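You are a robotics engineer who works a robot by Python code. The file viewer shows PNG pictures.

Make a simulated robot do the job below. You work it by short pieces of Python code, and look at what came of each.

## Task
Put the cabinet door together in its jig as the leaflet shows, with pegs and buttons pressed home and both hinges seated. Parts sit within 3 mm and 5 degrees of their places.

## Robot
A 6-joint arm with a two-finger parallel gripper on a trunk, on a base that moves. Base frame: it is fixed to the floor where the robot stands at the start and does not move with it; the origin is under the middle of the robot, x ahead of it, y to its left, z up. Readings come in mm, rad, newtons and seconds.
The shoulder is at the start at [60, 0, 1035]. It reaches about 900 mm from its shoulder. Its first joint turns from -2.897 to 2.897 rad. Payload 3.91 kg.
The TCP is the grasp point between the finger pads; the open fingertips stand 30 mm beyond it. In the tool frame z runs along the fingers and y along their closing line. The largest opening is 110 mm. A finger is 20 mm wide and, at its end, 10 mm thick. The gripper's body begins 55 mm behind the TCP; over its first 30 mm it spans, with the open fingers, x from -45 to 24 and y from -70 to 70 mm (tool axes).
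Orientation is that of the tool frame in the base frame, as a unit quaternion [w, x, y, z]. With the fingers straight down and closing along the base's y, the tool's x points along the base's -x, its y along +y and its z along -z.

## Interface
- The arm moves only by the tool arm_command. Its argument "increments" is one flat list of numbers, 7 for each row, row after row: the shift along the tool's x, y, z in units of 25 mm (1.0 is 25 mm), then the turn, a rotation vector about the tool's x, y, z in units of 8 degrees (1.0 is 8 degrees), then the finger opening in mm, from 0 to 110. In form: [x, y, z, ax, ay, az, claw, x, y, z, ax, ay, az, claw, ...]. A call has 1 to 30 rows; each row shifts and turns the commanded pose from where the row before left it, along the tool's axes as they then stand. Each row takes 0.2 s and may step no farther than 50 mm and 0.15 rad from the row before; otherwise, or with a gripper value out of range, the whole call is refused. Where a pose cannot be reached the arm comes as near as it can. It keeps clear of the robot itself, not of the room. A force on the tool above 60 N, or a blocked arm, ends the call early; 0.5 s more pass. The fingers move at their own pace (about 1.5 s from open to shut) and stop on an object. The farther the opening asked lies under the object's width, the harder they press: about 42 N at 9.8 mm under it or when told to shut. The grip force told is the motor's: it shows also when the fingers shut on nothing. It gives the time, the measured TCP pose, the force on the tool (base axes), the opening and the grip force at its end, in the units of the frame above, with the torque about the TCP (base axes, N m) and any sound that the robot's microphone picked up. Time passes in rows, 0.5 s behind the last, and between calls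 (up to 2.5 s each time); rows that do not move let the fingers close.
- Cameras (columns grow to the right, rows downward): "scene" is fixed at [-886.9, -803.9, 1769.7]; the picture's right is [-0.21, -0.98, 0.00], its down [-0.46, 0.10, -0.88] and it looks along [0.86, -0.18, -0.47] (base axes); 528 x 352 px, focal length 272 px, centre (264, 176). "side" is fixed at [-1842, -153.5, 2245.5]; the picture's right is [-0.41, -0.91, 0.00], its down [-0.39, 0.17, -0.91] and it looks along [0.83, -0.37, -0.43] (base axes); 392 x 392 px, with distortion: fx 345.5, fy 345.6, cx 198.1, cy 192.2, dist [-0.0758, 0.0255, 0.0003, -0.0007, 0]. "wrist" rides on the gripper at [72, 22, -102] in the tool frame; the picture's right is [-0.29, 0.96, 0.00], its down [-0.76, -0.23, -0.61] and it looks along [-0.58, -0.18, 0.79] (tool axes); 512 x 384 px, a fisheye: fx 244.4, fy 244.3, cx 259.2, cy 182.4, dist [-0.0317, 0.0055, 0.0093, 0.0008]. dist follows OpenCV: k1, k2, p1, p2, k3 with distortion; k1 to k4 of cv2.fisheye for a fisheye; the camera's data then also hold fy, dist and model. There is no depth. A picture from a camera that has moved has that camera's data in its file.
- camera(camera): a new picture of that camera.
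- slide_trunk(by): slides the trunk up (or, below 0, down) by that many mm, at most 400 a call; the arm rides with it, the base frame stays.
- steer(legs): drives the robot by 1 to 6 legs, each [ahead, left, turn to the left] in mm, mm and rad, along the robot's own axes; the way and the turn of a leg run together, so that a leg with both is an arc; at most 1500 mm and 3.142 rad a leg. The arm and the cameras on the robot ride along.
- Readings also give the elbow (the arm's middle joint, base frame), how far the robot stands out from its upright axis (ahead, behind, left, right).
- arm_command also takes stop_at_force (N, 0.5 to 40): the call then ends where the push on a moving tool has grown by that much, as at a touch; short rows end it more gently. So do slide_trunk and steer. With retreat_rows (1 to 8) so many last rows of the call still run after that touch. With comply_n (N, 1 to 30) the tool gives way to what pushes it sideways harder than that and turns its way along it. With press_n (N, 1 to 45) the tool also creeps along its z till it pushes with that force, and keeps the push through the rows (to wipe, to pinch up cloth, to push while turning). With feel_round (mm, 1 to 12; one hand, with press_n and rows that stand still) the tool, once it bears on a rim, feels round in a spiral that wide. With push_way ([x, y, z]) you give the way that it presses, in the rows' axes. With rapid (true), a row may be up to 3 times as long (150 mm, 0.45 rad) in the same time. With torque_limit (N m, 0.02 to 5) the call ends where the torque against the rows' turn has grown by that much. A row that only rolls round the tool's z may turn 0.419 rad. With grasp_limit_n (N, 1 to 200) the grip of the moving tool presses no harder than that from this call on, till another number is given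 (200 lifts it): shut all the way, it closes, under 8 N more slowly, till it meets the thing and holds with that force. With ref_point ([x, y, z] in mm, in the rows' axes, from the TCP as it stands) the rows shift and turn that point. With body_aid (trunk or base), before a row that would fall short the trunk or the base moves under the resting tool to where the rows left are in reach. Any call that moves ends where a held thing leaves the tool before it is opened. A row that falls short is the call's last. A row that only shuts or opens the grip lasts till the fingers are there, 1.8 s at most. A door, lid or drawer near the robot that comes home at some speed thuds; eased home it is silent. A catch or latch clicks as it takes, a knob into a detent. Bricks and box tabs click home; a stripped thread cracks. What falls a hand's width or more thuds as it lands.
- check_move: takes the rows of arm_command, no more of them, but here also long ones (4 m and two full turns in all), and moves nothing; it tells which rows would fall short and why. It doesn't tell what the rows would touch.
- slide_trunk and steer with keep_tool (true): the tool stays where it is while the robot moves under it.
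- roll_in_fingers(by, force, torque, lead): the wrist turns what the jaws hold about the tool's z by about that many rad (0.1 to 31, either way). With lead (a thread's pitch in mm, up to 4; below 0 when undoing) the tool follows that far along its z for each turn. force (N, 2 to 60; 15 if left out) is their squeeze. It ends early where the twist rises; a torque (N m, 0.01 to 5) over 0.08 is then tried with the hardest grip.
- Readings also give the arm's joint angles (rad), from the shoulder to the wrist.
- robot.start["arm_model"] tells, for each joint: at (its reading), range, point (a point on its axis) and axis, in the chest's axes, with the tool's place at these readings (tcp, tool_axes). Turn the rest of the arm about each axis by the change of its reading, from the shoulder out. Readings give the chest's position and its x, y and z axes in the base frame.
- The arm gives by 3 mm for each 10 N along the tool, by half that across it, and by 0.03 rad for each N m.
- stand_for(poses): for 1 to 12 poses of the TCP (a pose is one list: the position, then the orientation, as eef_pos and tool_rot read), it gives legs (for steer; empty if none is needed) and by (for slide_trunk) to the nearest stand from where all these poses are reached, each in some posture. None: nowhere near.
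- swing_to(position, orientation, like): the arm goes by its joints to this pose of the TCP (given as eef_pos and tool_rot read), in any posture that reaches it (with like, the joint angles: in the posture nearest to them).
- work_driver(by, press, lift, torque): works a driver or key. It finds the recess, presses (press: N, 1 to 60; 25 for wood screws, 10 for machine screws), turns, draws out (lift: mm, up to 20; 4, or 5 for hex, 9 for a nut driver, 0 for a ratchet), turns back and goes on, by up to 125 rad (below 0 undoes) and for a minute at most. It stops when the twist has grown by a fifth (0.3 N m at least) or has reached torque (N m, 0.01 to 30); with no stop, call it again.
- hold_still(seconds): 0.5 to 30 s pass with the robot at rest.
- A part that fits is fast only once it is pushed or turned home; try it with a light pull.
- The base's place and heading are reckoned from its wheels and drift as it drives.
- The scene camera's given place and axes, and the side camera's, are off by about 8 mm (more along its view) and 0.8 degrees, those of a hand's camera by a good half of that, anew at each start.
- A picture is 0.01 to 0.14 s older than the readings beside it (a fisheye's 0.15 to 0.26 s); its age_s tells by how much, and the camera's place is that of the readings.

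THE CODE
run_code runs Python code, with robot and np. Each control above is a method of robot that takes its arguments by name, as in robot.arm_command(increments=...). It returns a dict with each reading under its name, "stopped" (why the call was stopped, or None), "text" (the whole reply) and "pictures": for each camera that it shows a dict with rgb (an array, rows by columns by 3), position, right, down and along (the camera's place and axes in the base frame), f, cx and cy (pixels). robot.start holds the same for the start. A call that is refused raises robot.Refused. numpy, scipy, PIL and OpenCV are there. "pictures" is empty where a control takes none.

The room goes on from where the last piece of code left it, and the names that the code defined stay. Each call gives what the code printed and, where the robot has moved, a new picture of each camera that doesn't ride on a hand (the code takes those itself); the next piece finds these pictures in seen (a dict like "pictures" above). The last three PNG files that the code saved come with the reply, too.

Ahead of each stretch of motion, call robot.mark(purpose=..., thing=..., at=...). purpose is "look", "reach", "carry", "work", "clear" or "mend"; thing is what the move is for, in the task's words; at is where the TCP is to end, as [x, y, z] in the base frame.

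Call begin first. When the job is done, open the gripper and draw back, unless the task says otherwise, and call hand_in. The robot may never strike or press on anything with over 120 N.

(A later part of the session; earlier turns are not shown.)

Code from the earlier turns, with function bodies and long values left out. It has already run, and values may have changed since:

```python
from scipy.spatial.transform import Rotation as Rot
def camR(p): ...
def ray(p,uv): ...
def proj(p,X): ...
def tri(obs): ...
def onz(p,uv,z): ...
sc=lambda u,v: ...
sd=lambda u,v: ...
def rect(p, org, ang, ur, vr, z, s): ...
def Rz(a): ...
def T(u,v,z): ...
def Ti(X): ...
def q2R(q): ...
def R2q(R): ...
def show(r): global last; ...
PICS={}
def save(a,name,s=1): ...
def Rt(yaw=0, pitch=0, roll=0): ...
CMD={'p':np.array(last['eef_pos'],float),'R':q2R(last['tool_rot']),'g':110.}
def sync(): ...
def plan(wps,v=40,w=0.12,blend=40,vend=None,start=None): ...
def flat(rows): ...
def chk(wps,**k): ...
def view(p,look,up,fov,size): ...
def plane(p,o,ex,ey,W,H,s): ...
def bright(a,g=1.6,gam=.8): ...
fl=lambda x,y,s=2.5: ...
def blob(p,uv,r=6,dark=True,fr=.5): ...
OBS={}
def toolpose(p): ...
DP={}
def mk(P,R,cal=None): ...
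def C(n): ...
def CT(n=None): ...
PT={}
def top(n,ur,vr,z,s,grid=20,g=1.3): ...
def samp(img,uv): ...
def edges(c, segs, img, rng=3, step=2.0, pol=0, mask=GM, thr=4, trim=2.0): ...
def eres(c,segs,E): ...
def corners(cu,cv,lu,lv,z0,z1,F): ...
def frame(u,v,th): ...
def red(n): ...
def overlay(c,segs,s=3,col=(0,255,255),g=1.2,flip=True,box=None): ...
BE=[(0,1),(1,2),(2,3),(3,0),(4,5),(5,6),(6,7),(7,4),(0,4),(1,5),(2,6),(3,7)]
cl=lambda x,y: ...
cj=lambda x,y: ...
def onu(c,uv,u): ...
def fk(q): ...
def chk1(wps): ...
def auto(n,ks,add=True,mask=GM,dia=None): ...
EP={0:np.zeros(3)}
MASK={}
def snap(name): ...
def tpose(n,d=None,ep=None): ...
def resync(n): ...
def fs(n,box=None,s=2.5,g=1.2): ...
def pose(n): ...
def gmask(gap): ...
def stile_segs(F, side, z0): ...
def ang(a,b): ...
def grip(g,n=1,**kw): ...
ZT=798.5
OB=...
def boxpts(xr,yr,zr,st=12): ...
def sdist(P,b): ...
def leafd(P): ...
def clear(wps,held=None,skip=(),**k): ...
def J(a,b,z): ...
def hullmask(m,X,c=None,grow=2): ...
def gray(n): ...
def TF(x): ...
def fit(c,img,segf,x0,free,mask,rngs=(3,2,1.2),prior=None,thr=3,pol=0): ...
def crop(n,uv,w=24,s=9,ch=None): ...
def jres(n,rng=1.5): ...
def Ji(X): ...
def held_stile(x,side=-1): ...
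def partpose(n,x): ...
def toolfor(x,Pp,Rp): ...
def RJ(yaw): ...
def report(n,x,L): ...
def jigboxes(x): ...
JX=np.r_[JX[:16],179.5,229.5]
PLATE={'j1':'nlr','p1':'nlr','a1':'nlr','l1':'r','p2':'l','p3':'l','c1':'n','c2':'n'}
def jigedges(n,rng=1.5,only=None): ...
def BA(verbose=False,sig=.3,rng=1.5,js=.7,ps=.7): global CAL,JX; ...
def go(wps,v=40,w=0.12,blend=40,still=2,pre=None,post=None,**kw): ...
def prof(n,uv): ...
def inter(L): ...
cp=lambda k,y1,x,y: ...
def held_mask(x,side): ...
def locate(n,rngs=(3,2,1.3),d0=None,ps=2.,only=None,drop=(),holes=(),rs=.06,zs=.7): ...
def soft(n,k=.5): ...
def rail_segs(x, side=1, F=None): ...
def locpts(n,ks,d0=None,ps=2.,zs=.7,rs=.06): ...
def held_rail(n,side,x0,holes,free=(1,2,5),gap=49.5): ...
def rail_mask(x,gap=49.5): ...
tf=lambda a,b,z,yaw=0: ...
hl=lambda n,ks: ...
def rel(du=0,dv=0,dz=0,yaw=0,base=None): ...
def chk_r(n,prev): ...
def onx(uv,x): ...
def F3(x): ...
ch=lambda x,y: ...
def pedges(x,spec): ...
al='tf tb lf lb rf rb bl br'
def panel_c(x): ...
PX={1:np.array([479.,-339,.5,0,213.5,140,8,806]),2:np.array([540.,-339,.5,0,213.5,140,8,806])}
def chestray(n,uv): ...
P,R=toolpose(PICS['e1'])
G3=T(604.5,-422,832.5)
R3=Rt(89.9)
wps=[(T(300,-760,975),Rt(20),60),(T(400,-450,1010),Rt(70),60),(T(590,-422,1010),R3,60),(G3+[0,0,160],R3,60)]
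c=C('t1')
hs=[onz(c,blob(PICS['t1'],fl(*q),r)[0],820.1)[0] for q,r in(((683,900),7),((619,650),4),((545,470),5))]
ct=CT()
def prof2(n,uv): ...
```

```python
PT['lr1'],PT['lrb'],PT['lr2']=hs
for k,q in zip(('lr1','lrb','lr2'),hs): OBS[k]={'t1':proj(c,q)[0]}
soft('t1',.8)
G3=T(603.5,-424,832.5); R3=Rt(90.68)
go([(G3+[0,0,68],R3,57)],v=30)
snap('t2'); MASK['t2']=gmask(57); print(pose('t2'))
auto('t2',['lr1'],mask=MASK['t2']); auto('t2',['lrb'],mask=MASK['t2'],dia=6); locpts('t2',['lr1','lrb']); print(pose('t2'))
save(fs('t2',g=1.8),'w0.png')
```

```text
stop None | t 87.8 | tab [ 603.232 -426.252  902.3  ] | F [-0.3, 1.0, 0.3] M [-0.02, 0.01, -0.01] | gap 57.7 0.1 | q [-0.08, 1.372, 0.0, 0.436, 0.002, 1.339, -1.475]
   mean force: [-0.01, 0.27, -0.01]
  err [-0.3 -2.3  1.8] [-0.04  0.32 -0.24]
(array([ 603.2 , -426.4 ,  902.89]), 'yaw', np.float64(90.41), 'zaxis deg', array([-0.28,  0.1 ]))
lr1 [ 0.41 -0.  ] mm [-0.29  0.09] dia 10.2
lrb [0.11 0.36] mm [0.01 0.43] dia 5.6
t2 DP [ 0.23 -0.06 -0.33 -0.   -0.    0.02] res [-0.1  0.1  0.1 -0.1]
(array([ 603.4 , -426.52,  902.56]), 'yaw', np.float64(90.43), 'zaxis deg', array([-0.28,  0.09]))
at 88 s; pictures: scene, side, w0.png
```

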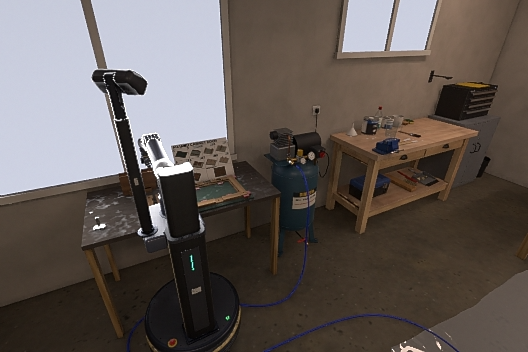

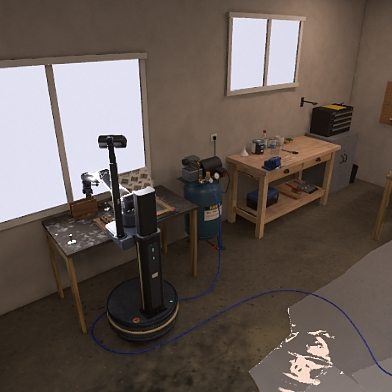

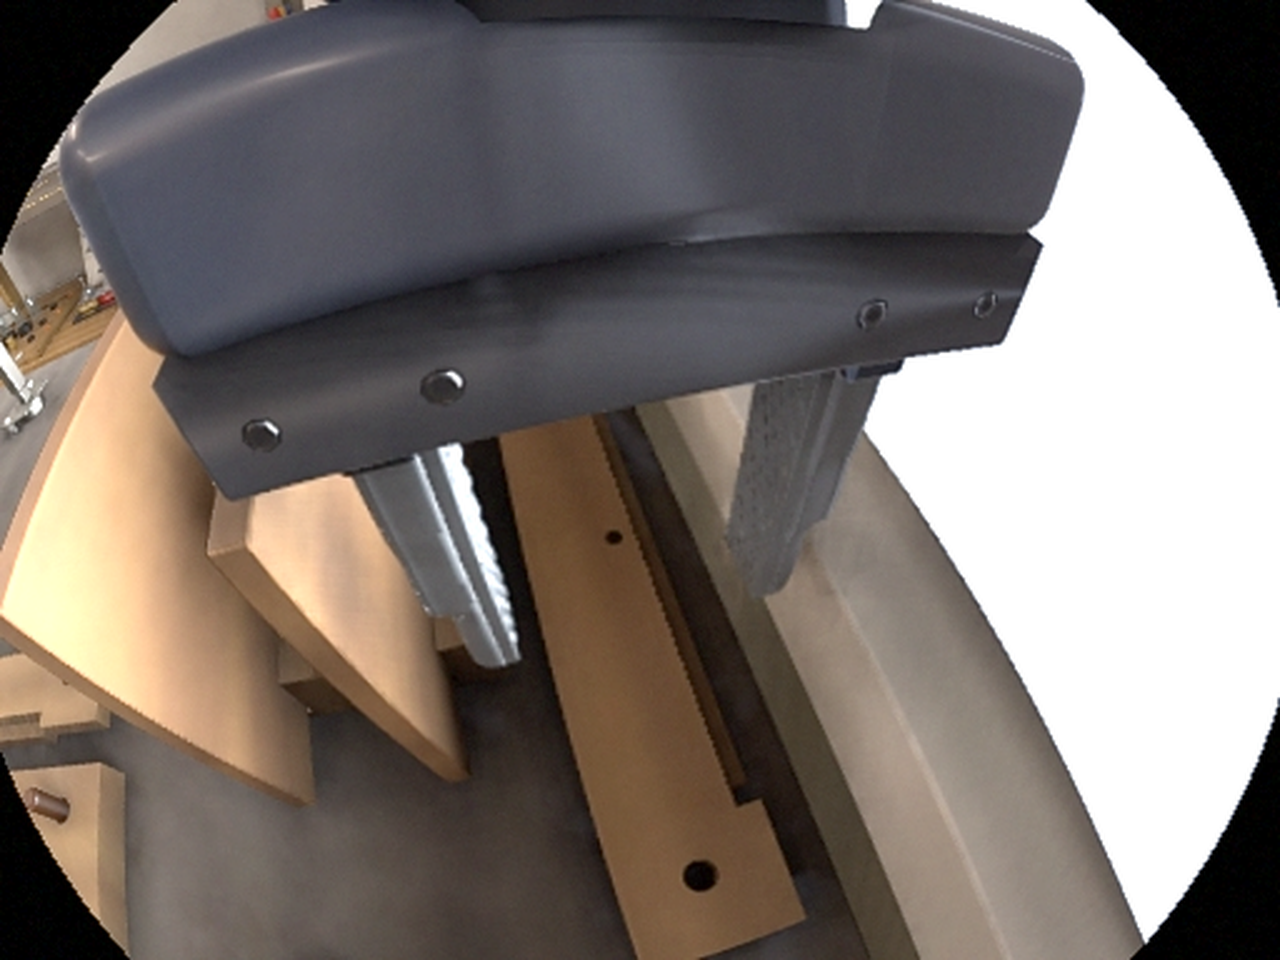

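```python
soft('t2',.7)
go([(T(603.8,-425,832.3),R3,57)],v=5,stop_at_force=4)
snap('t3'); MASK['t3']=gmask(57); print(pose('t3'))
save(fs('t3',g=1.8),'w0.png')
```

```text
stop None | t 91.5 | tab [ 603.348 -426.594  831.7  ] | F [-0.5, -0.1, -0.3] M [0.0, -0.03, 0.01] | gap 57.7 0.1 | q [-0.079, 1.492, 0.0, 0.401, 0.003, 1.246, -1.482]
   mean force: [0.24, 0.2, -0.11]
  err [-0.5 -1.6 -0.6] [0.   0.   0.17]
(array([ 603.47, -426.79,  831.48]), 'yaw', np.float64(90.83), 'zaxis deg', array([-0.08,  0.04]))
at 92 s; pictures: scene, side, w0.png
```

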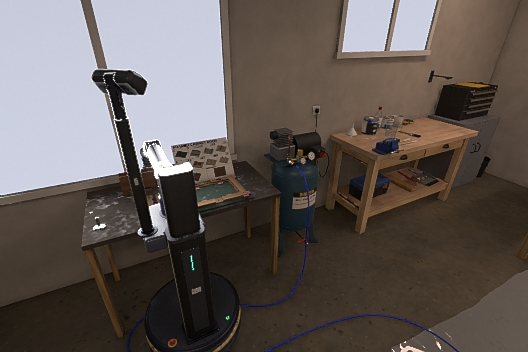

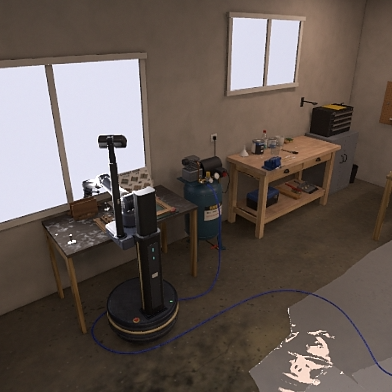

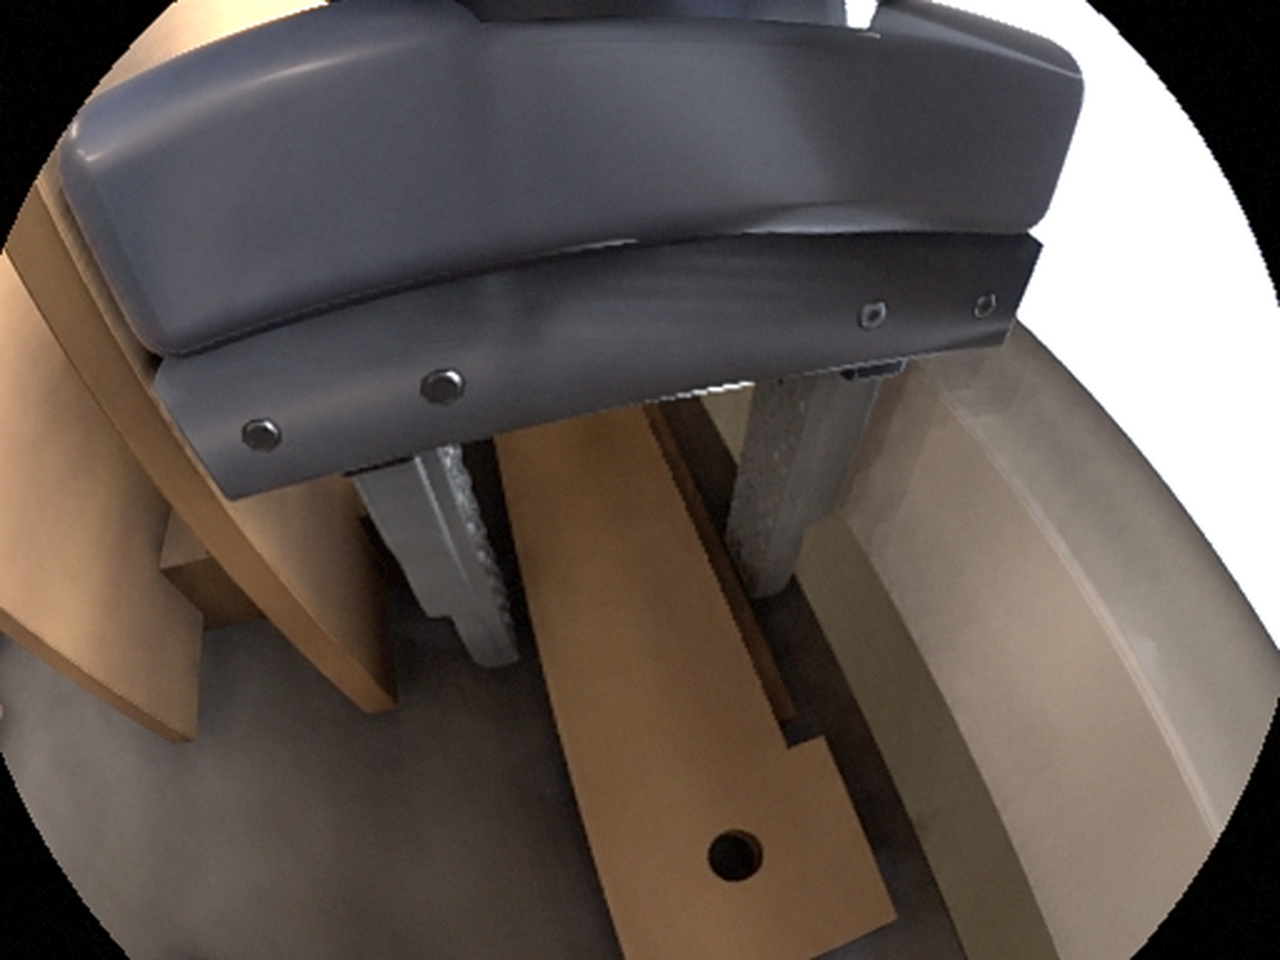

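```python
grip(34,2); snap('t4')
def held_rail(n,side,x0,holes,free=(1,2,5),gap=49.5):
    x=np.array(x0,float)
    for it in range(2):
        x=fit(CT(n),gray(n),lambda x:rail_segs(x,side),x,free,gmask(gap),thr=2.)
        for a,b,r in holes:
            uv=proj(CT(),TF(x)(a,b,20))[0]; u,_=blob(PICS[n],uv,r); u,_=blob(PICS[n],u,r); X=onz(CT(),u,TF(x)(a,b,20)[2])[0]; d=X-TF(x)(a,b,20); print('hole off',d.round(2))
            x[0]+=d[0]/len(holes)
    return x
HL=held_rail('t4',-1,[-56,0,31.3,0,0,0],[(-125,0,15)])
robot.mark(purpose='carry',thing='left rail',at=list(J(-56,175,844)))
go([rel(0,0,30)],v=15)
snap('t5'); HL=held_rail('t5',-1,HL,[(-125,0,15)],free=(1,2,4,5)); print(pose('t5'))
save(overlay(CT('t5'),rail_segs(HL,-1),3,g=1.8),'w0.png')
```

```text
stop None | t 92.3 | tab [ 603.032 -426.613  831.8  ] | F [0.5, -0.3, 0.2] M [0.05, -0.02, -0.02] | gap 49.5 42.5 | q [-0.079, 1.491, 0.0, 0.405, 0.002, 1.244, -1.482]
fit [-56.    -0.6   31.43   0.     0.    -0.46] sd [0.06 0.08 0.03] n 133 med 0.07 {0: (32, 0.0), 1: (35, 0.1), 2: (27, -0.17), 3: (39, -0.01)}
hole off [-1.1  0.   0. ]
fit [-57.1   -0.61  31.48   0.     0.    -0.46] sd [0.06 0.08 0.03] n 150 med 0.09 {0: (33, 0.02), 1: (36, 0.03), 2: (27, -0.22), 3: (39, -0.02), 5: (15, -0.15)}
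hole off [-0.    0.02 -0.  ]
stop None | t 94.0 | tab [ 604.304 -424.572  862.6  ] | F [-0.9, 0.3, -1.1] M [-0.1, -0.05, -0.03] | gap 49.5 41.8 | q [-0.082, 1.438, 0.0, 0.421, 0.0, 1.283, -1.478]
   mean force: [-0.27, 0.18, -1.27]
  err [0.5 0.4 0.3] [-0.09  0.07  0.17]
fit [-57.1   -0.65  31.72   0.     0.05  -0.49] sd [0.14 0.4  0.21 0.07] n 136 med 0.09 {0: (33, 0.01), 1: (35, -0.02), 2: (14, -0.19), 3: (39, 0.03), 5: (15, -0.09)}
hole off [ 0.   -0.04 -0.  ]
fit [-57.1   -0.65  31.72   0.     0.06  -0.49] sd [0.14 0.4  0.21 0.07] n 136 med 0.09 {0: (33, 0.01), 1: (35, -0.02), 2: (14, -0.19), 3: (39, 0.03), 5: (15, -0.09)}
hole off [ 0.   -0.04 -0.  ]
(array([ 604.96, -425.13,  862.8 ]), 'yaw', np.float64(90.8), 'zaxis deg', array([-0.04, -0.08]))
at 94 s; pictures: scene, side, w0.png
```

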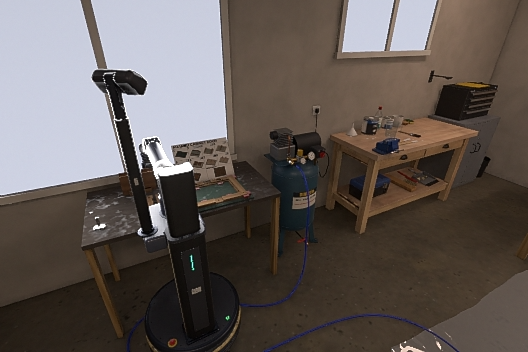

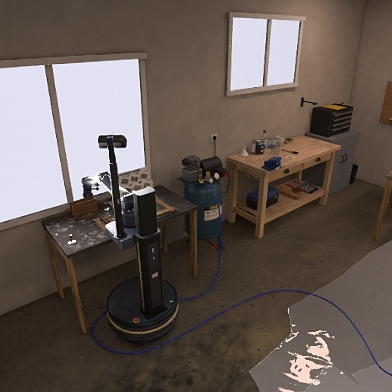

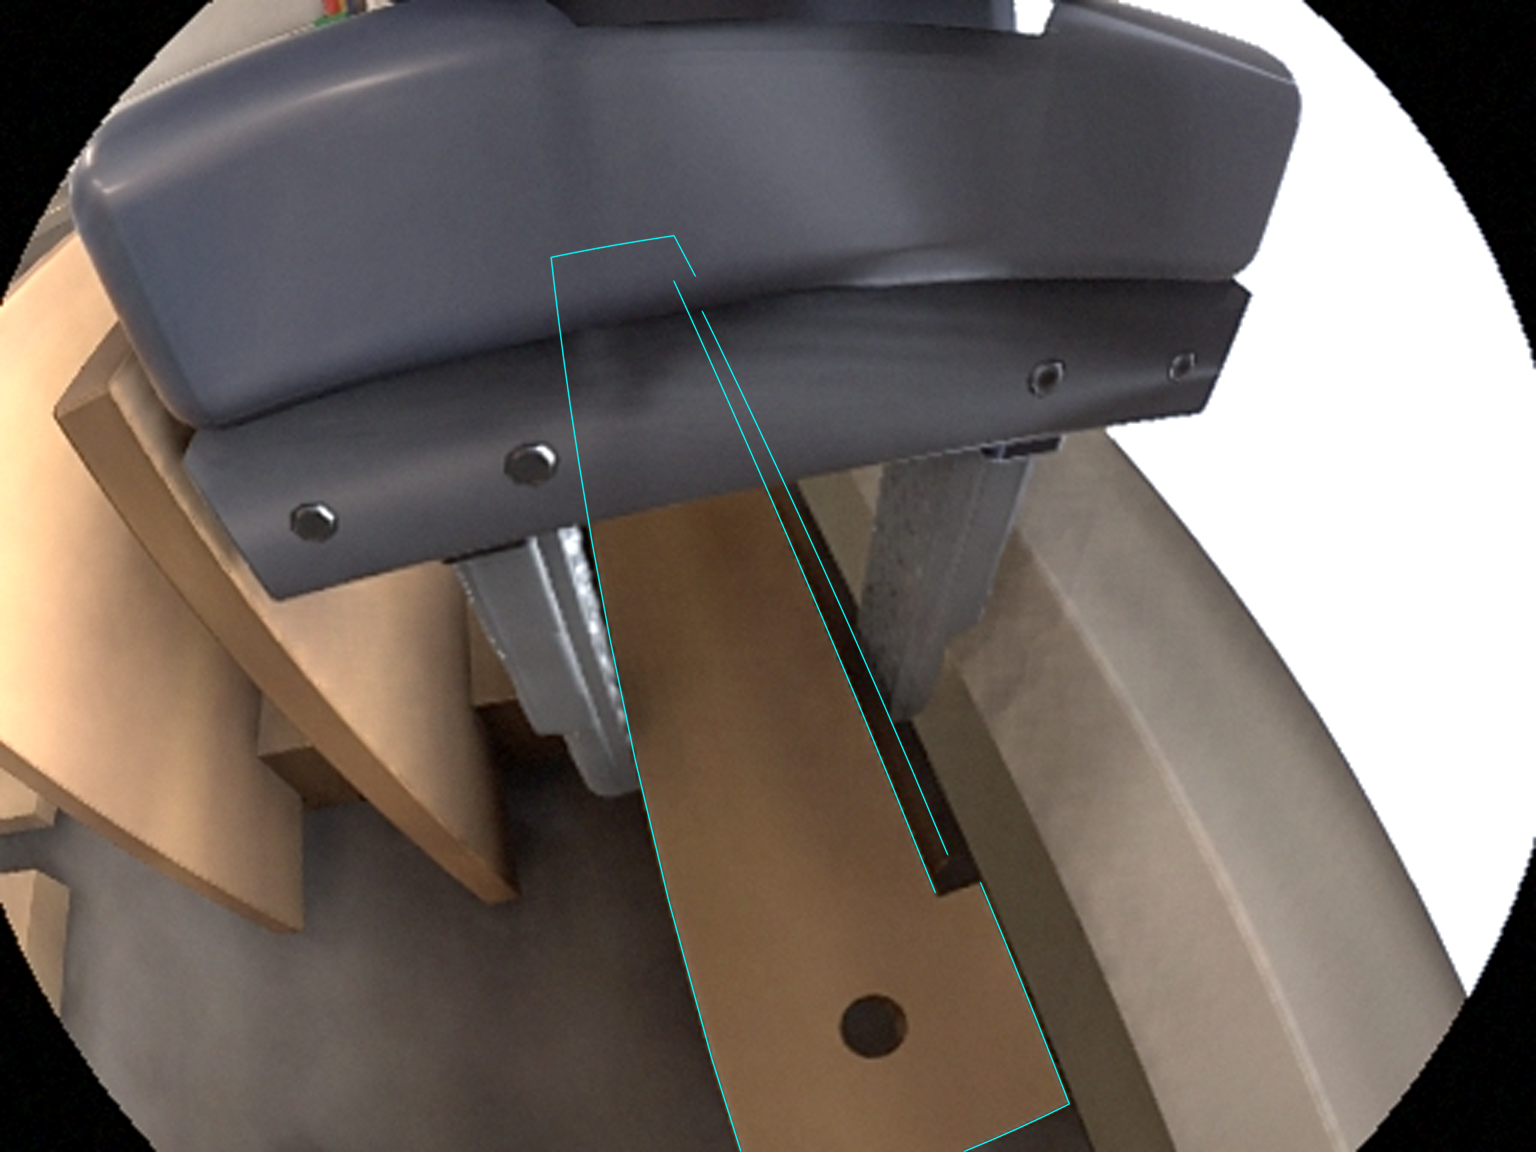

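```python
HL[4]=0.0
RAILL=boxpts((-207,93),(-25,25),(11,32))
P,R=toolfor(HL,J(0,175,812.6+30),RJ(0))
wps=[(T(603,-425,1018),None),(T(420,-470,1018),Rt(80)),(T(230,-580,965),Rt(12)),(P+[0,0,40],R),(P,R)]
clear(wps,RAILL,skip=('table',)); chk(wps)
go(wps,v=38,w=.11)
snap('t6'); HL=held_rail('t6',-1,HL,[(-125,0,15)],free=(1,2,4,5)); print(pose('t6'))
MASK['t6']=rail_mask(HL); PLATE['t6']='l'
save(overlay(C('t6'),[(b[i],b[j]) for b in jigboxes(JX) for i,j in BE[4:8]],3),'w0.png')
```

```text
{('body', 'panels'): (4, [604.0, -425.0, 865.0]), ('body', 'wall'): (28, [604.0, -425.0, 878.0]), ('fing', 'rack'): (15, [604.0, -425.0, 865.0]), ('fing', 'jig'): (9, [187.0, -609.0, 874.0]), ('fing', 'sill'): (23, [604.0, -425.0, 865.0]), ('held', 'panels'): (3, [293.0, -544.0, 983.0]), ('held', 'rack'): (11, [604.0, -425.0, 865.0]), ('held', 'hingeB'): (26, [222.0, -586.0, 953.0]), ('held', 'jig'): (7, [187.0, -609.0, 874.0]), ('held', 'sill'): (24, [604.0, -425.0, 865.0]), ('held', 'mullion'): (26, [603.0, -425.0, 950.0])}
23 every row is in reach
stop None | t 100.1 | tab [ 187.492 -610.84   871.7  ] | F [-0.3, 0.3, -1.4] M [-0.04, 0.09, 0.02] | gap 49.5 41.7 | q [0.452, 0.716, 0.0, 2.161, 0.0, 0.265, -0.456]
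   mean force: [0.14, -0.21, -1.55]
  err [ 0.8 -1.7 -2.6] [-0.02  0.11  0.13]
fit [-57.1   -0.84  32.24   0.     0.3   -0.56] sd [0.13 0.39 0.2  0.07] n 140 med 0.1 {0: (33, 0.0), 1: (35, 0.05), 2: (26, -0.2), 3: (31, 0.03), 5: (15, -0.1)}
hole off [-1.35 -0.15 -0.  ]
fit [-58.46  -0.67  31.52   0.    -0.05  -0.47] sd [0.17 0.53 0.27 0.09] n 123 med 0.1 {0: (32, 0.02), 1: (35, 0.06), 2: (25, -0.13), 3: (31, 0.03)}
hole off [-0.13 -0.13  0.  ]
(array([ 187.06, -610.95,  871.95]), 'yaw', np.float64(1.66), 'zaxis deg', array([-0.07, -0.08]))
at 100 s; pictures: scene, side, w0.png
```

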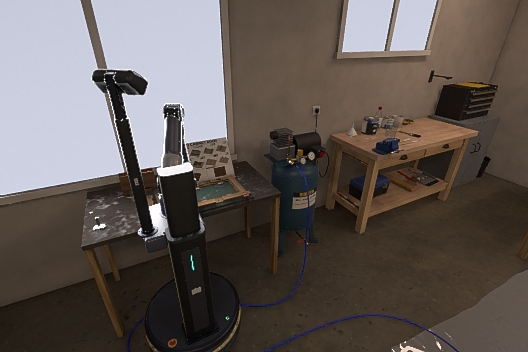

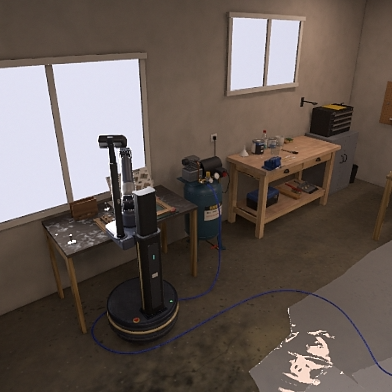

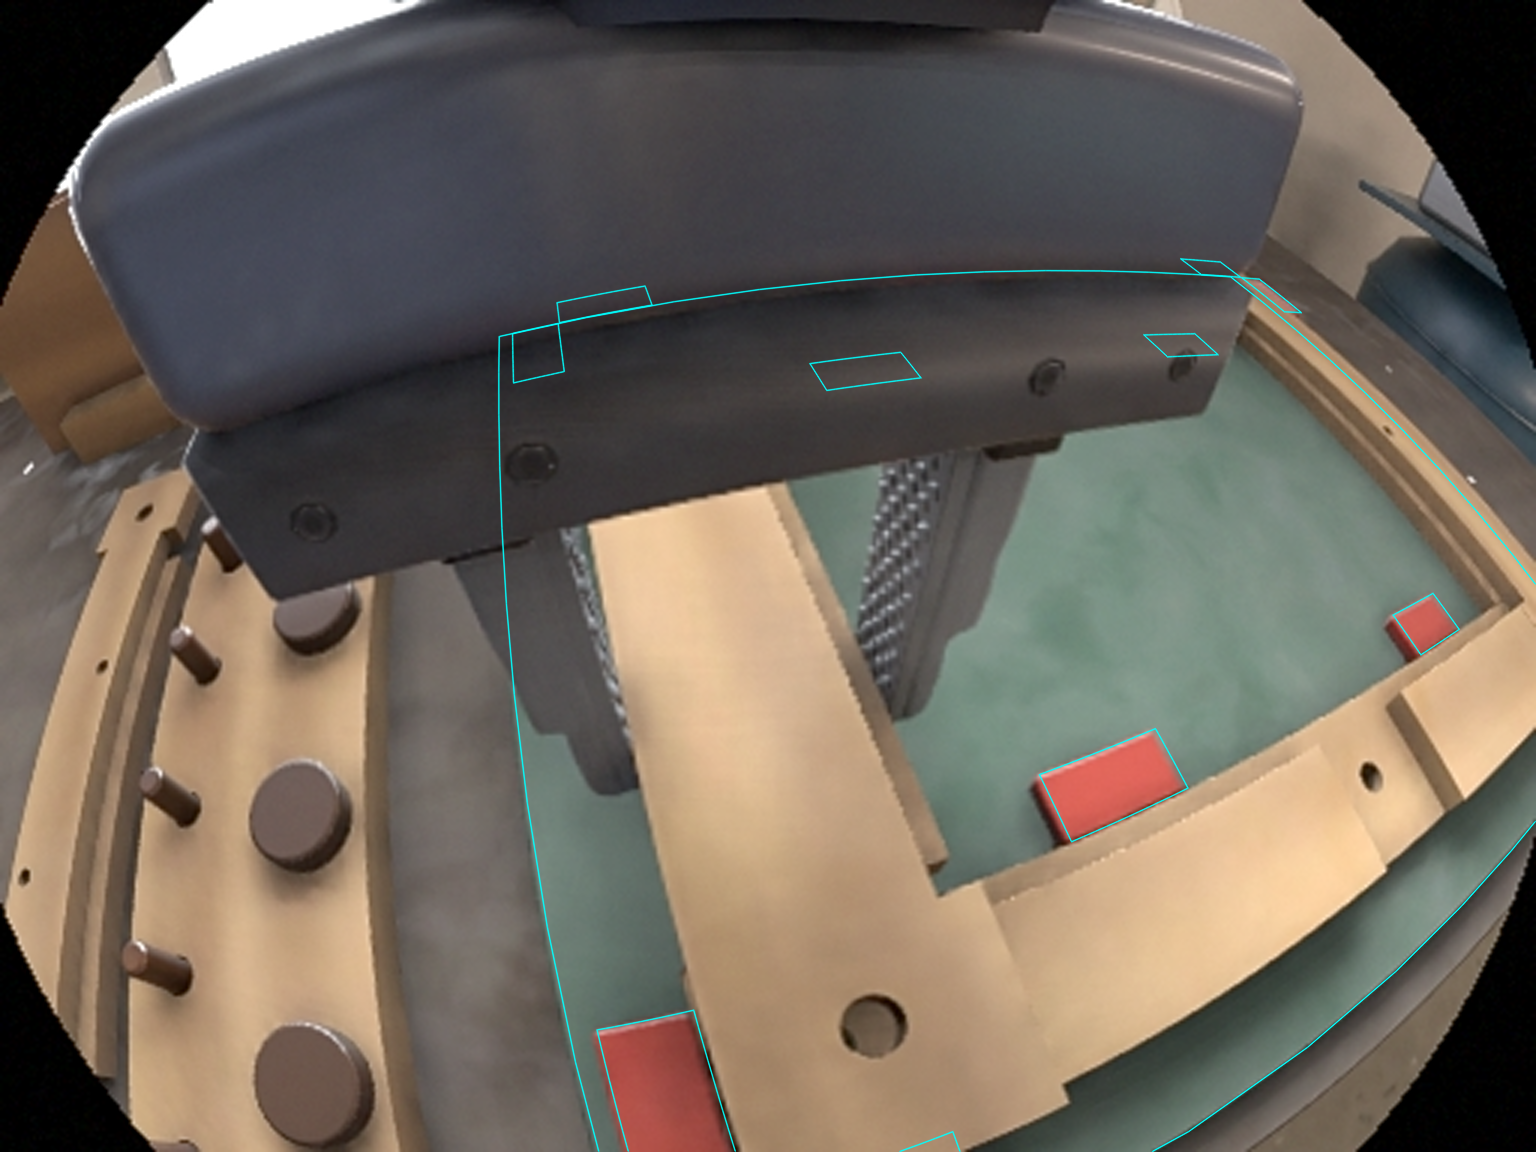

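```python
HL=np.array([-57.1,-.65,31.5,0,0,-.47]); MASK['t6']=rail_mask(HL); PLATE['t6']='ln'
DROP2=[(5,4,7),(2,4,7),(4,5,4)]
locate('t6',d0=[0,0,0,0,0,0],only=[2,4,5],drop=DROP2); report('t6',HL,150)
c=C('t6'); print('stile mid hole',Ji(onz(c,blob(PICS['t6'],(511-1371/3,383-776/3),7)[0],JX[3]+10)))
auto('t6',['m2','mb1','mb2'],mask=MASK['t6'],add=False)
save(overlay(c,pedges(PX[1],al)+pedges(PX[2],al),8,g=1.6,box=(440,200,512,330)),'w0.png')
```

```text
t6 DP [ 0.12 -0.85  0.86  0.02  0.02 -0.06] sd [0.09 0.09 0.16 0.05 0.06 0.03]
t6 {(2, 4, 7): (7, -0.98), (2, 5, 4): (7, 0.34), (2, 6, 5): (7, -0.0), (2, 7, 6): (8, 0.25), (4, 6, 5): (16, -0.14), (4, 7, 6): (19, -0.0), (5, 4, 7): (21, -1.12), (5, 5, 4): (11, 0.03), (5, 6, 5): (20, 0.11), (5, 7, 6): (12, 0.24), (7, 5, 4): (7, 0.17), (12, 6, 7): (22, 0.04), (12, 7, 4): (26, 0.01)}
part in jig [[-149.84, 172.17, 841.45], [0.16, 172.34, 841.22], [150.16, 172.51, 840.99]]
stile mid hole [[-124.497    0.83   822.65 ]]
m2 [-0.12  0.16] mm [ 0.25 -0.13] dia 6.4
mb2 [-0.15  0.73] mm [1.   0.13] dia 4.1
at 100 s; pictures: w0.png
```

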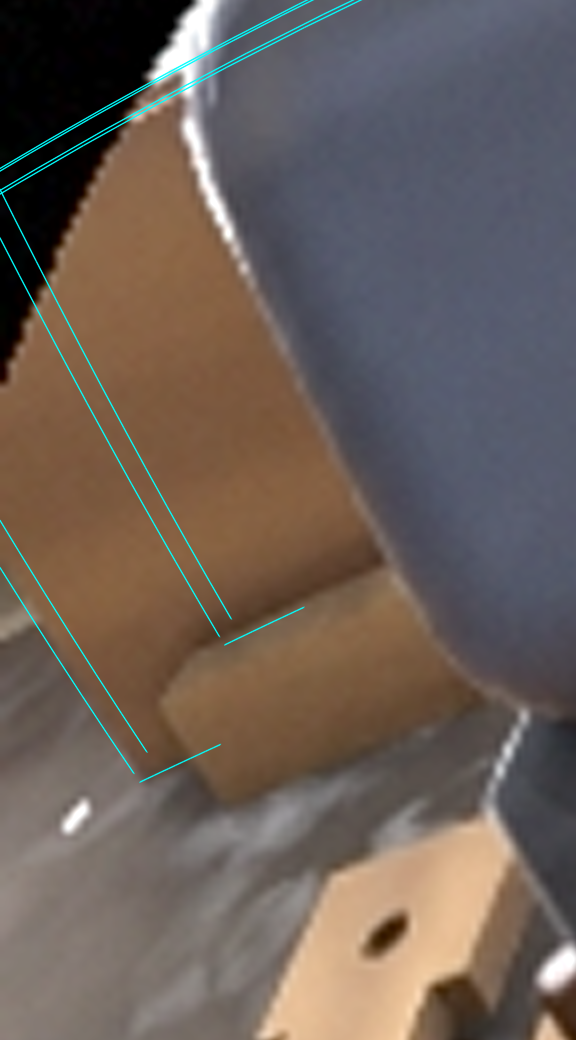

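```python
resync('t6'); tf=lambda a,b,z,yaw=0:toolfor(HL,J(a,b,z),RJ(yaw))
go([tf(0.2,176.3,829),tf(0.2,176.3,825.5)],v=5,blend=1)
def chk_l(n,prev,free=(1,2,4,5)):
    snap(n); MASK[n]=MASK['t6']; PLATE[n]='ln'; print(pose(n))
    locate(n,d0=DP[prev],only=[2,4,5],drop=DROP2)
    x=fit(CT(n),gray(n),lambda x:rail_segs(x,-1),HL,[1,4,5],gmask(49.5),thr=2.); report(n,HL,150); report(n,x,150)
chk_l('t7','t6'); save(fs('t7'),'w0.png')
```

```text
stop None | t 101.8 | tab [ 188.325 -608.889  858.1  ] | F [-0.2, -0.5, -0.3] M [-0.06, 0.07, 0.06] | gap 49.5 41.8 | q [0.44, 0.77, 0.0, 2.155, 0.0, 0.215, -0.445]
   mean force: [0.03, 0.22, -1.44]
  err [ 1.5 -1.1  1.1] [-0.02  0.11  0.14]
(array([ 188.44, -608.29,  857.13]), 'yaw', np.float64(1.63), 'zaxis deg', array([-0.01,  0.02]))
t7 DP [-0.09  0.4   0.41 -0.    0.01 -0.06] sd [0.08 0.07 0.14 0.05 0.06 0.03]
t7 {(2, 4, 7): (7, -0.88), (2, 5, 4): (7, 0.12), (2, 6, 5): (7, -0.17), (2, 7, 6): (8, 0.37), (4, 6, 5): (16, -0.05), (4, 7, 6): (20, 0.07), (5, 4, 7): (21, -1.14), (5, 5, 4): (11, 0.18), (5, 6, 5): (21, 0.1), (5, 7, 6): (13, 0.07), (7, 5, 4): (9, 0.14), (7, 7, 6): (1, 1.36), (12, 6, 7): (23, -0.0), (12, 7, 4): (21, 0.02)}
fit [-57.1   -0.64  31.5    0.    -0.09  -0.45] sd [0.05 0.04 0.03] n 151 med 0.11 {0: (33, 0.03), 1: (36, 0.09), 2: (28, -0.17), 3: (39, 0.02), 5: (15, -0.19)}
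part in jig [[-148.22, 176.17, 826.08], [1.78, 176.24, 826.02], [151.78, 176.32, 825.97]]
part in jig [[-148.22, 176.12, 825.84], [1.78, 176.25, 826.02], [151.78, 176.38, 826.2]]
at 102 s; pictures: scene, side, w0.png
```

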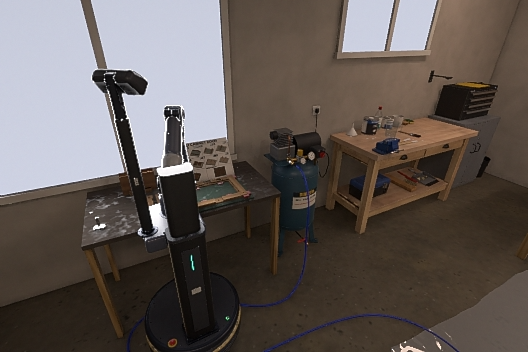

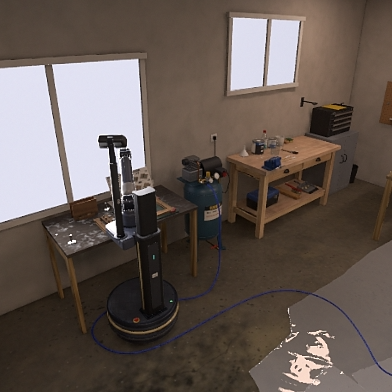

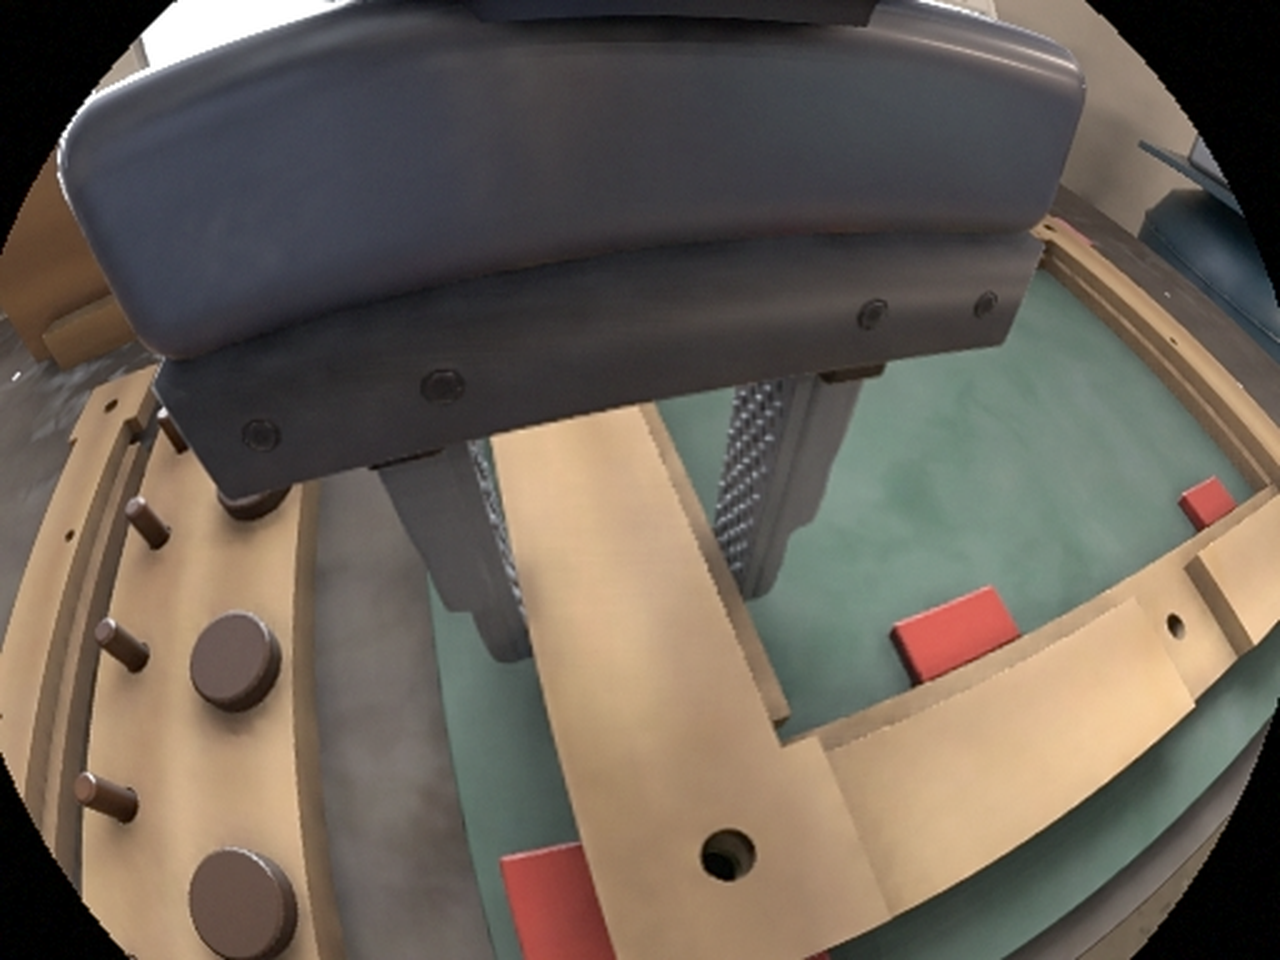

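```python
resync('t7')
go([tf(0.1,176.3,825.3),tf(0.1,176.3,819.8)],v=2,blend=.4,stop_at_force=4)
chk_l('t8','t7')
```

```text
stop stopped in row 5: the force on the tool changed by as much as was asked; the commanded pose now lies on the row's line, as far along as the tool got | t 103.4 | tab [ 185.106 -606.992  853.1  ] | F [-0.7, 0.4, -1.0] M [-0.02, 0.1, 0.0] | gap 49.5 42.0 | q [0.442, 0.784, 0.0, 2.161, 0.002, 0.197, -0.447]
t: 103.4
eef_pos: [657.9, -653.4, 853.1]
tool_rot: [-0.001, -0.145, 0.989, 0.0]
ft_force: [-0.7, 0.4, -1.0]
wrist_torque: [-0.02, 0.1, 0.0]
finger_gap: 49.5
grasp_force: 42.0
joint angles: [0.442, 0.784, 0.0, 2.161, 0.002, 0.197, -0.447]
elbow: [620.9, -648.8, 1397.7]
joints allow a turn about the tool's z of: [3.491, -2.443]
trunk travel left (down, up): [-555.0, 35.0]
robot x, y, heading: [329.9, -630.7, 0.291]
stands out: [361.0, 296.0, 296.0, 296.0]
chest position: [331.2, -627.3, 1114.2]
chest axes: [[0.9593, 0.2823, -0.0006], [-0.2823, 0.9593, 0.0], [0.0005, 0.0002, 1.0]]
stopped in row 5: the force on the tool changed by as much as was asked; the commanded pose now lies on the row's line, as far along as the tool got
(array([ 185.6 , -607.45,  853.15]), 'yaw', np.float64(1.7), 'zaxis deg', array([-0.11, -0.03]))
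t8 DP [ 0.19  0.69  0.36  0.01  0.02 -0.1 ] sd [0.08 0.07 0.14 0.05 0.06 0.03]
t8 {(2, 4, 7): (7, -1.05), (2, 5, 4): (7, 0.27), (2, 6, 5): (6, -0.06), (2, 7, 6): (8, 0.33), (4, 6, 5): (15, -0.15), (4, 7, 6): (23, -0.07), (5, 4, 7): (21, -1.25), (5, 5, 4): (12, 0.2), (5, 6, 5): (20, 0.11), (5, 7, 6): (13, 0.2), (7, 5, 4): (8, 0.11), (12, 6, 7): (22, 0.0), (12, 7, 4): (22, 0.01)}
fit [-57.1   -0.55  31.5    0.     0.01  -0.4 ] sd [0.05 0.04 0.03] n 151 med 0.1 {0: (33, 0.0), 1: (36, 0.1), 2: (28, -0.18), 3: (39, -0.0), 5: (15, -0.16)}
part in jig [[-150.75, 177.19, 822.22], [-0.75, 177.36, 821.89], [149.25, 177.54, 821.55]]
part in jig [[-150.75, 177.09, 822.24], [-0.75, 177.46, 821.89], [149.25, 177.83, 821.53]]
at 103 s; pictures: scene, side
```

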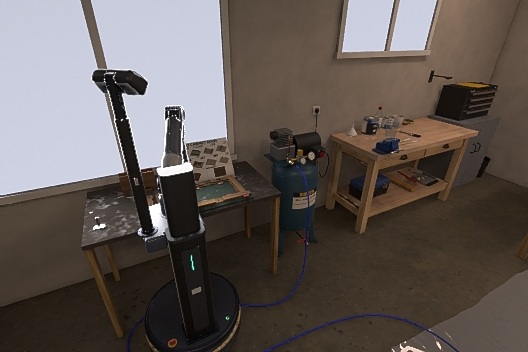

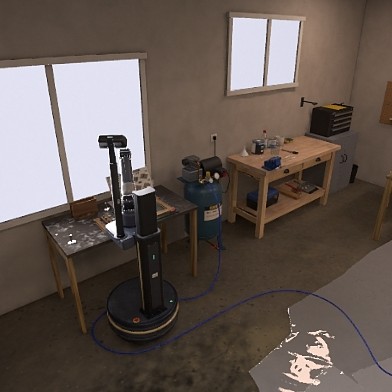

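```python
resync('t8')
def tfp(x,a,b,z,yaw=0,dip=0): return toolfor(x,J(a,b,z),RJ(yaw)@Rot.from_euler('y',np.radians(dip)).as_matrix())
go([tfp(HL,-.6,177,821.0,0,.75),tfp(HL,.9,177,820.9,0,.75),tfp(HL,.6,176.6,819.3,0,0)],v=1.2,w=.01,blend=.2,stop_at_force=7)
chk_l('t9','t8')
```

```text
stop None | t 105.3 | tab [ 187.076 -608.141  850.8  ] | F [-0.1, 0.0, -1.1] M [-0.03, 0.08, -0.02] | gap 49.5 42.3 | q [0.447, 0.792, 0.0, 2.157, 0.031, 0.188, -0.482]
   mean force: [-0.23, -0.15, -1.49]
  err [-0.2 -0.6  0. ] [ 0.37 -0.18  0.01]
(array([ 186.82, -608.53,  851.22]), 'yaw', np.float64(1.62), 'zaxis deg', array([0.28, 0.17]))
t9 DP [ 0.01  0.44  0.14  0.02  0.04 -0.11] sd [0.07 0.07 0.14 0.05 0.06 0.03]
t9 {(2, 4, 7): (7, -0.95), (2, 5, 4): (7, 0.28), (2, 6, 5): (6, -0.19), (2, 7, 6): (8, 0.26), (4, 6, 5): (17, -0.08), (4, 7, 6): (21, 0.09), (5, 4, 7): (21, -1.22), (5, 5, 4): (12, 0.17), (5, 6, 5): (21, 0.1), (5, 7, 6): (13, 0.23), (7, 5, 4): (9, 0.23), (12, 6, 7): (23, 0.09), (12, 7, 4): (20, 0.04)}
fit [-57.1   -0.53  31.5    0.     0.01  -0.39] sd [0.05 0.04 0.03] n 151 med 0.1 {0: (33, 0.01), 1: (36, 0.09), 2: (28, -0.16), 3: (39, -0.01), 5: (15, -0.14)}
part in jig [[-149.6, 176.15, 819.46], [0.4, 176.08, 820.12], [150.4, 176.02, 820.78]]
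part in jig [[-149.6, 176.05, 819.49], [0.4, 176.2, 820.12], [150.4, 176.36, 820.75]]
at 105 s; pictures: scene, side
```

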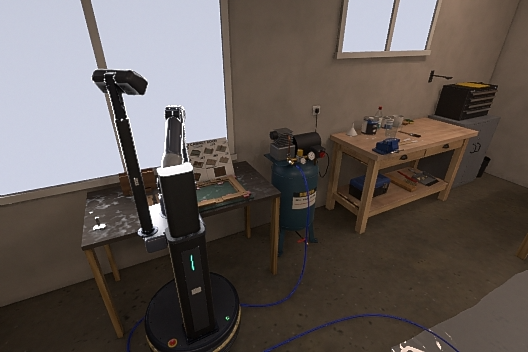

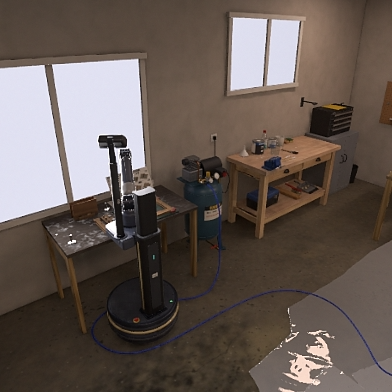

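```python
resync('t9')
go([tf(0.2,174.2,819.8),tf(0.1,174.3,811)],v=1.8,blend=.3,stop_at_force=10,still=0)
show(robot.hold_still(seconds=.5)); chk_l('t10','t9')
```

```text
stop None | t 107.1 | tab [ 187.14  -608.675  843.4  ] | F [-1.7, -1.3, 4.8] M [-0.08, 0.06, -0.03] | gap 49.5 41.7 | q [0.445, 0.82, 0.0, 2.149, -0.01, 0.173, -0.436]
  err [0.3 1.1 0.9] [-0.11 -0.02 -0.1 ]
stop None | t 107.7 | tab [ 187.14  -608.675  843.4  ] | F [-0.9, -1.0, 4.8] M [-0.04, 0.08, 0.02] | gap 49.5 42.5 | q [0.445, 0.819, 0.0, 2.149, -0.01, 0.173, -0.436]
(array([ 186.85, -609.09,  843.86]), 'yaw', np.float64(1.45), 'zaxis deg', array([-0.03, -0.15]))
t10 DP [-0.26 -0.04  0.37  0.02  0.05 -0.12] sd [0.06 0.06 0.13 0.05 0.06 0.03]
t10 {(2, 4, 7): (6, -0.91), (2, 5, 4): (7, 0.25), (2, 6, 5): (6, -0.23), (2, 7, 6): (8, 0.27), (4, 6, 5): (18, -0.05), (4, 7, 6): (23, -0.09), (5, 4, 7): (22, -1.06), (5, 5, 4): (12, 0.19), (5, 6, 5): (21, 0.07), (5, 7, 6): (14, 0.15), (7, 5, 4): (8, 0.28), (12, 6, 7): (24, -0.05), (12, 7, 4): (19, 0.03)}
fit [-57.1   -0.33  31.5    0.     0.49  -0.24] sd [0.06 0.05 0.03] n 144 med 0.17 {0: (32, 0.0), 1: (34, 0.15), 2: (28, -0.13), 3: (34, -0.11), 5: (16, -0.23)}
part in jig [[-150.15, 175.33, 812.87], [-0.15, 174.79, 812.66], [149.85, 174.25, 812.45]]
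part in jig [[-150.15, 175.04, 814.15], [-0.15, 175.1, 812.66], [149.84, 175.17, 811.17]]
at 108 s; pictures: scene, side
```

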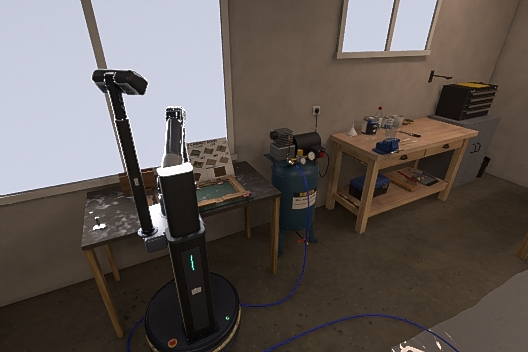

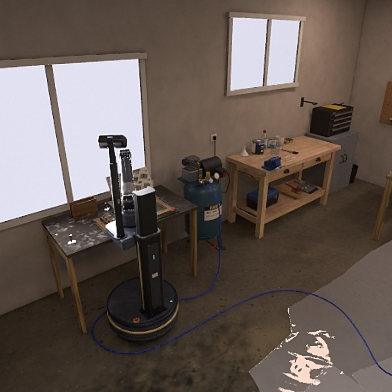

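```python
robot.mark(purpose='clear',thing='left rail',at=list(CMD['p']+[0,0,75]))
grip(60); sync_=snap('t11'); soft('t11',.6)
GMID=T(187,-380.5,832.3); RM=Rt(.2)
wps=[(CMD['p']+[0,0,75],None,60),(GMID+[0,0,85],RM,58),(GMID+[0,0,30],RM,58)]
clear(wps,skip=('table','jig')); chk(wps+[(GMID,RM)])
```

```text
stop None | t 108.6 | tab [ 187.783 -609.365  844.8  ] | F [0.3, -0.4, -0.1] M [0.01, -0.04, 0.0] | gap 59.4 0.1 | q [0.445, 0.82, 0.0, 2.147, -0.009, 0.175, -0.436]
{('fing', 'tray'): (0, [187.0, -380.0, 886.0])}
12 every row is in reach
at 109 s; pictures: scene, side
```

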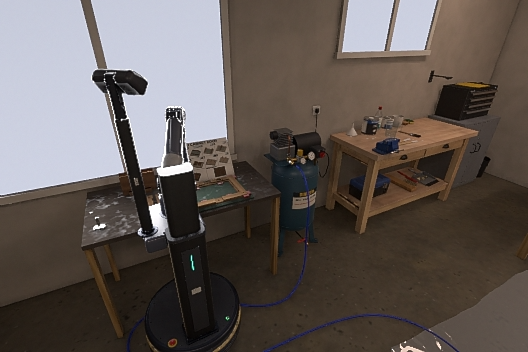

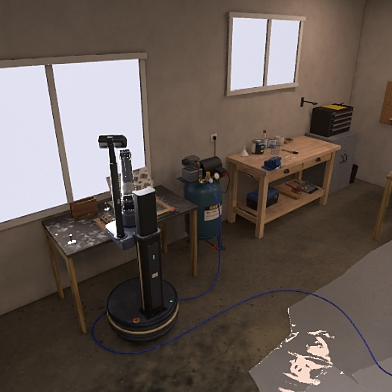

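```python
robot.mark(purpose='reach',thing='middle rail',at=list(GMID))
go(wps)
snap('m0'); MASK['m0']=gmask(58); print(pose('m0'))
auto('m0',['m1','mb1','mb2','wd1'],mask=MASK['m0']); locpts('m0',['m1','mb1','mb2','wd1']); print(pose('m0'))
save(fs('m0'),'w0.png')
```

```text
stop None | t 111.4 | tab [ 187.028 -378.814  863.3  ] | F [0.5, -0.5, -0.2] M [0.0, -0.01, 0.06] | gap 58.6 0.1 | q [-0.417, 0.75, 0.0, 2.155, -0.003, 0.234, 0.443]
   mean force: [0.1, 0.11, -0.52]
  err [0.  1.7 1. ] [ 0.03 -0.23 -0.14]
(array([ 186.62, -378.65,  863.09]), 'yaw', np.float64(0.1), 'zaxis deg', array([ 0.15, -0.07]))
m1 [-0.73  1.09] mm [ 0.5  -0.61] dia 10.2
mb1 [-1.41  0.61] mm [ 0.18 -1.03] dia 5.7
wd1 [-1.31  0.76] mm [ 0.34 -1.03] dia 5.6
m0 DP [-0.67  0.77  0.53  0.    0.01  0.04] res [-0.3  0.1  0.2 -0.   0.1 -0. ]
(array([ 186.17, -377.74,  863.63]), 'yaw', np.float64(0.14), 'zaxis deg', array([ 0.14, -0.07]))
at 111 s; pictures: scene, side, w0.png
```

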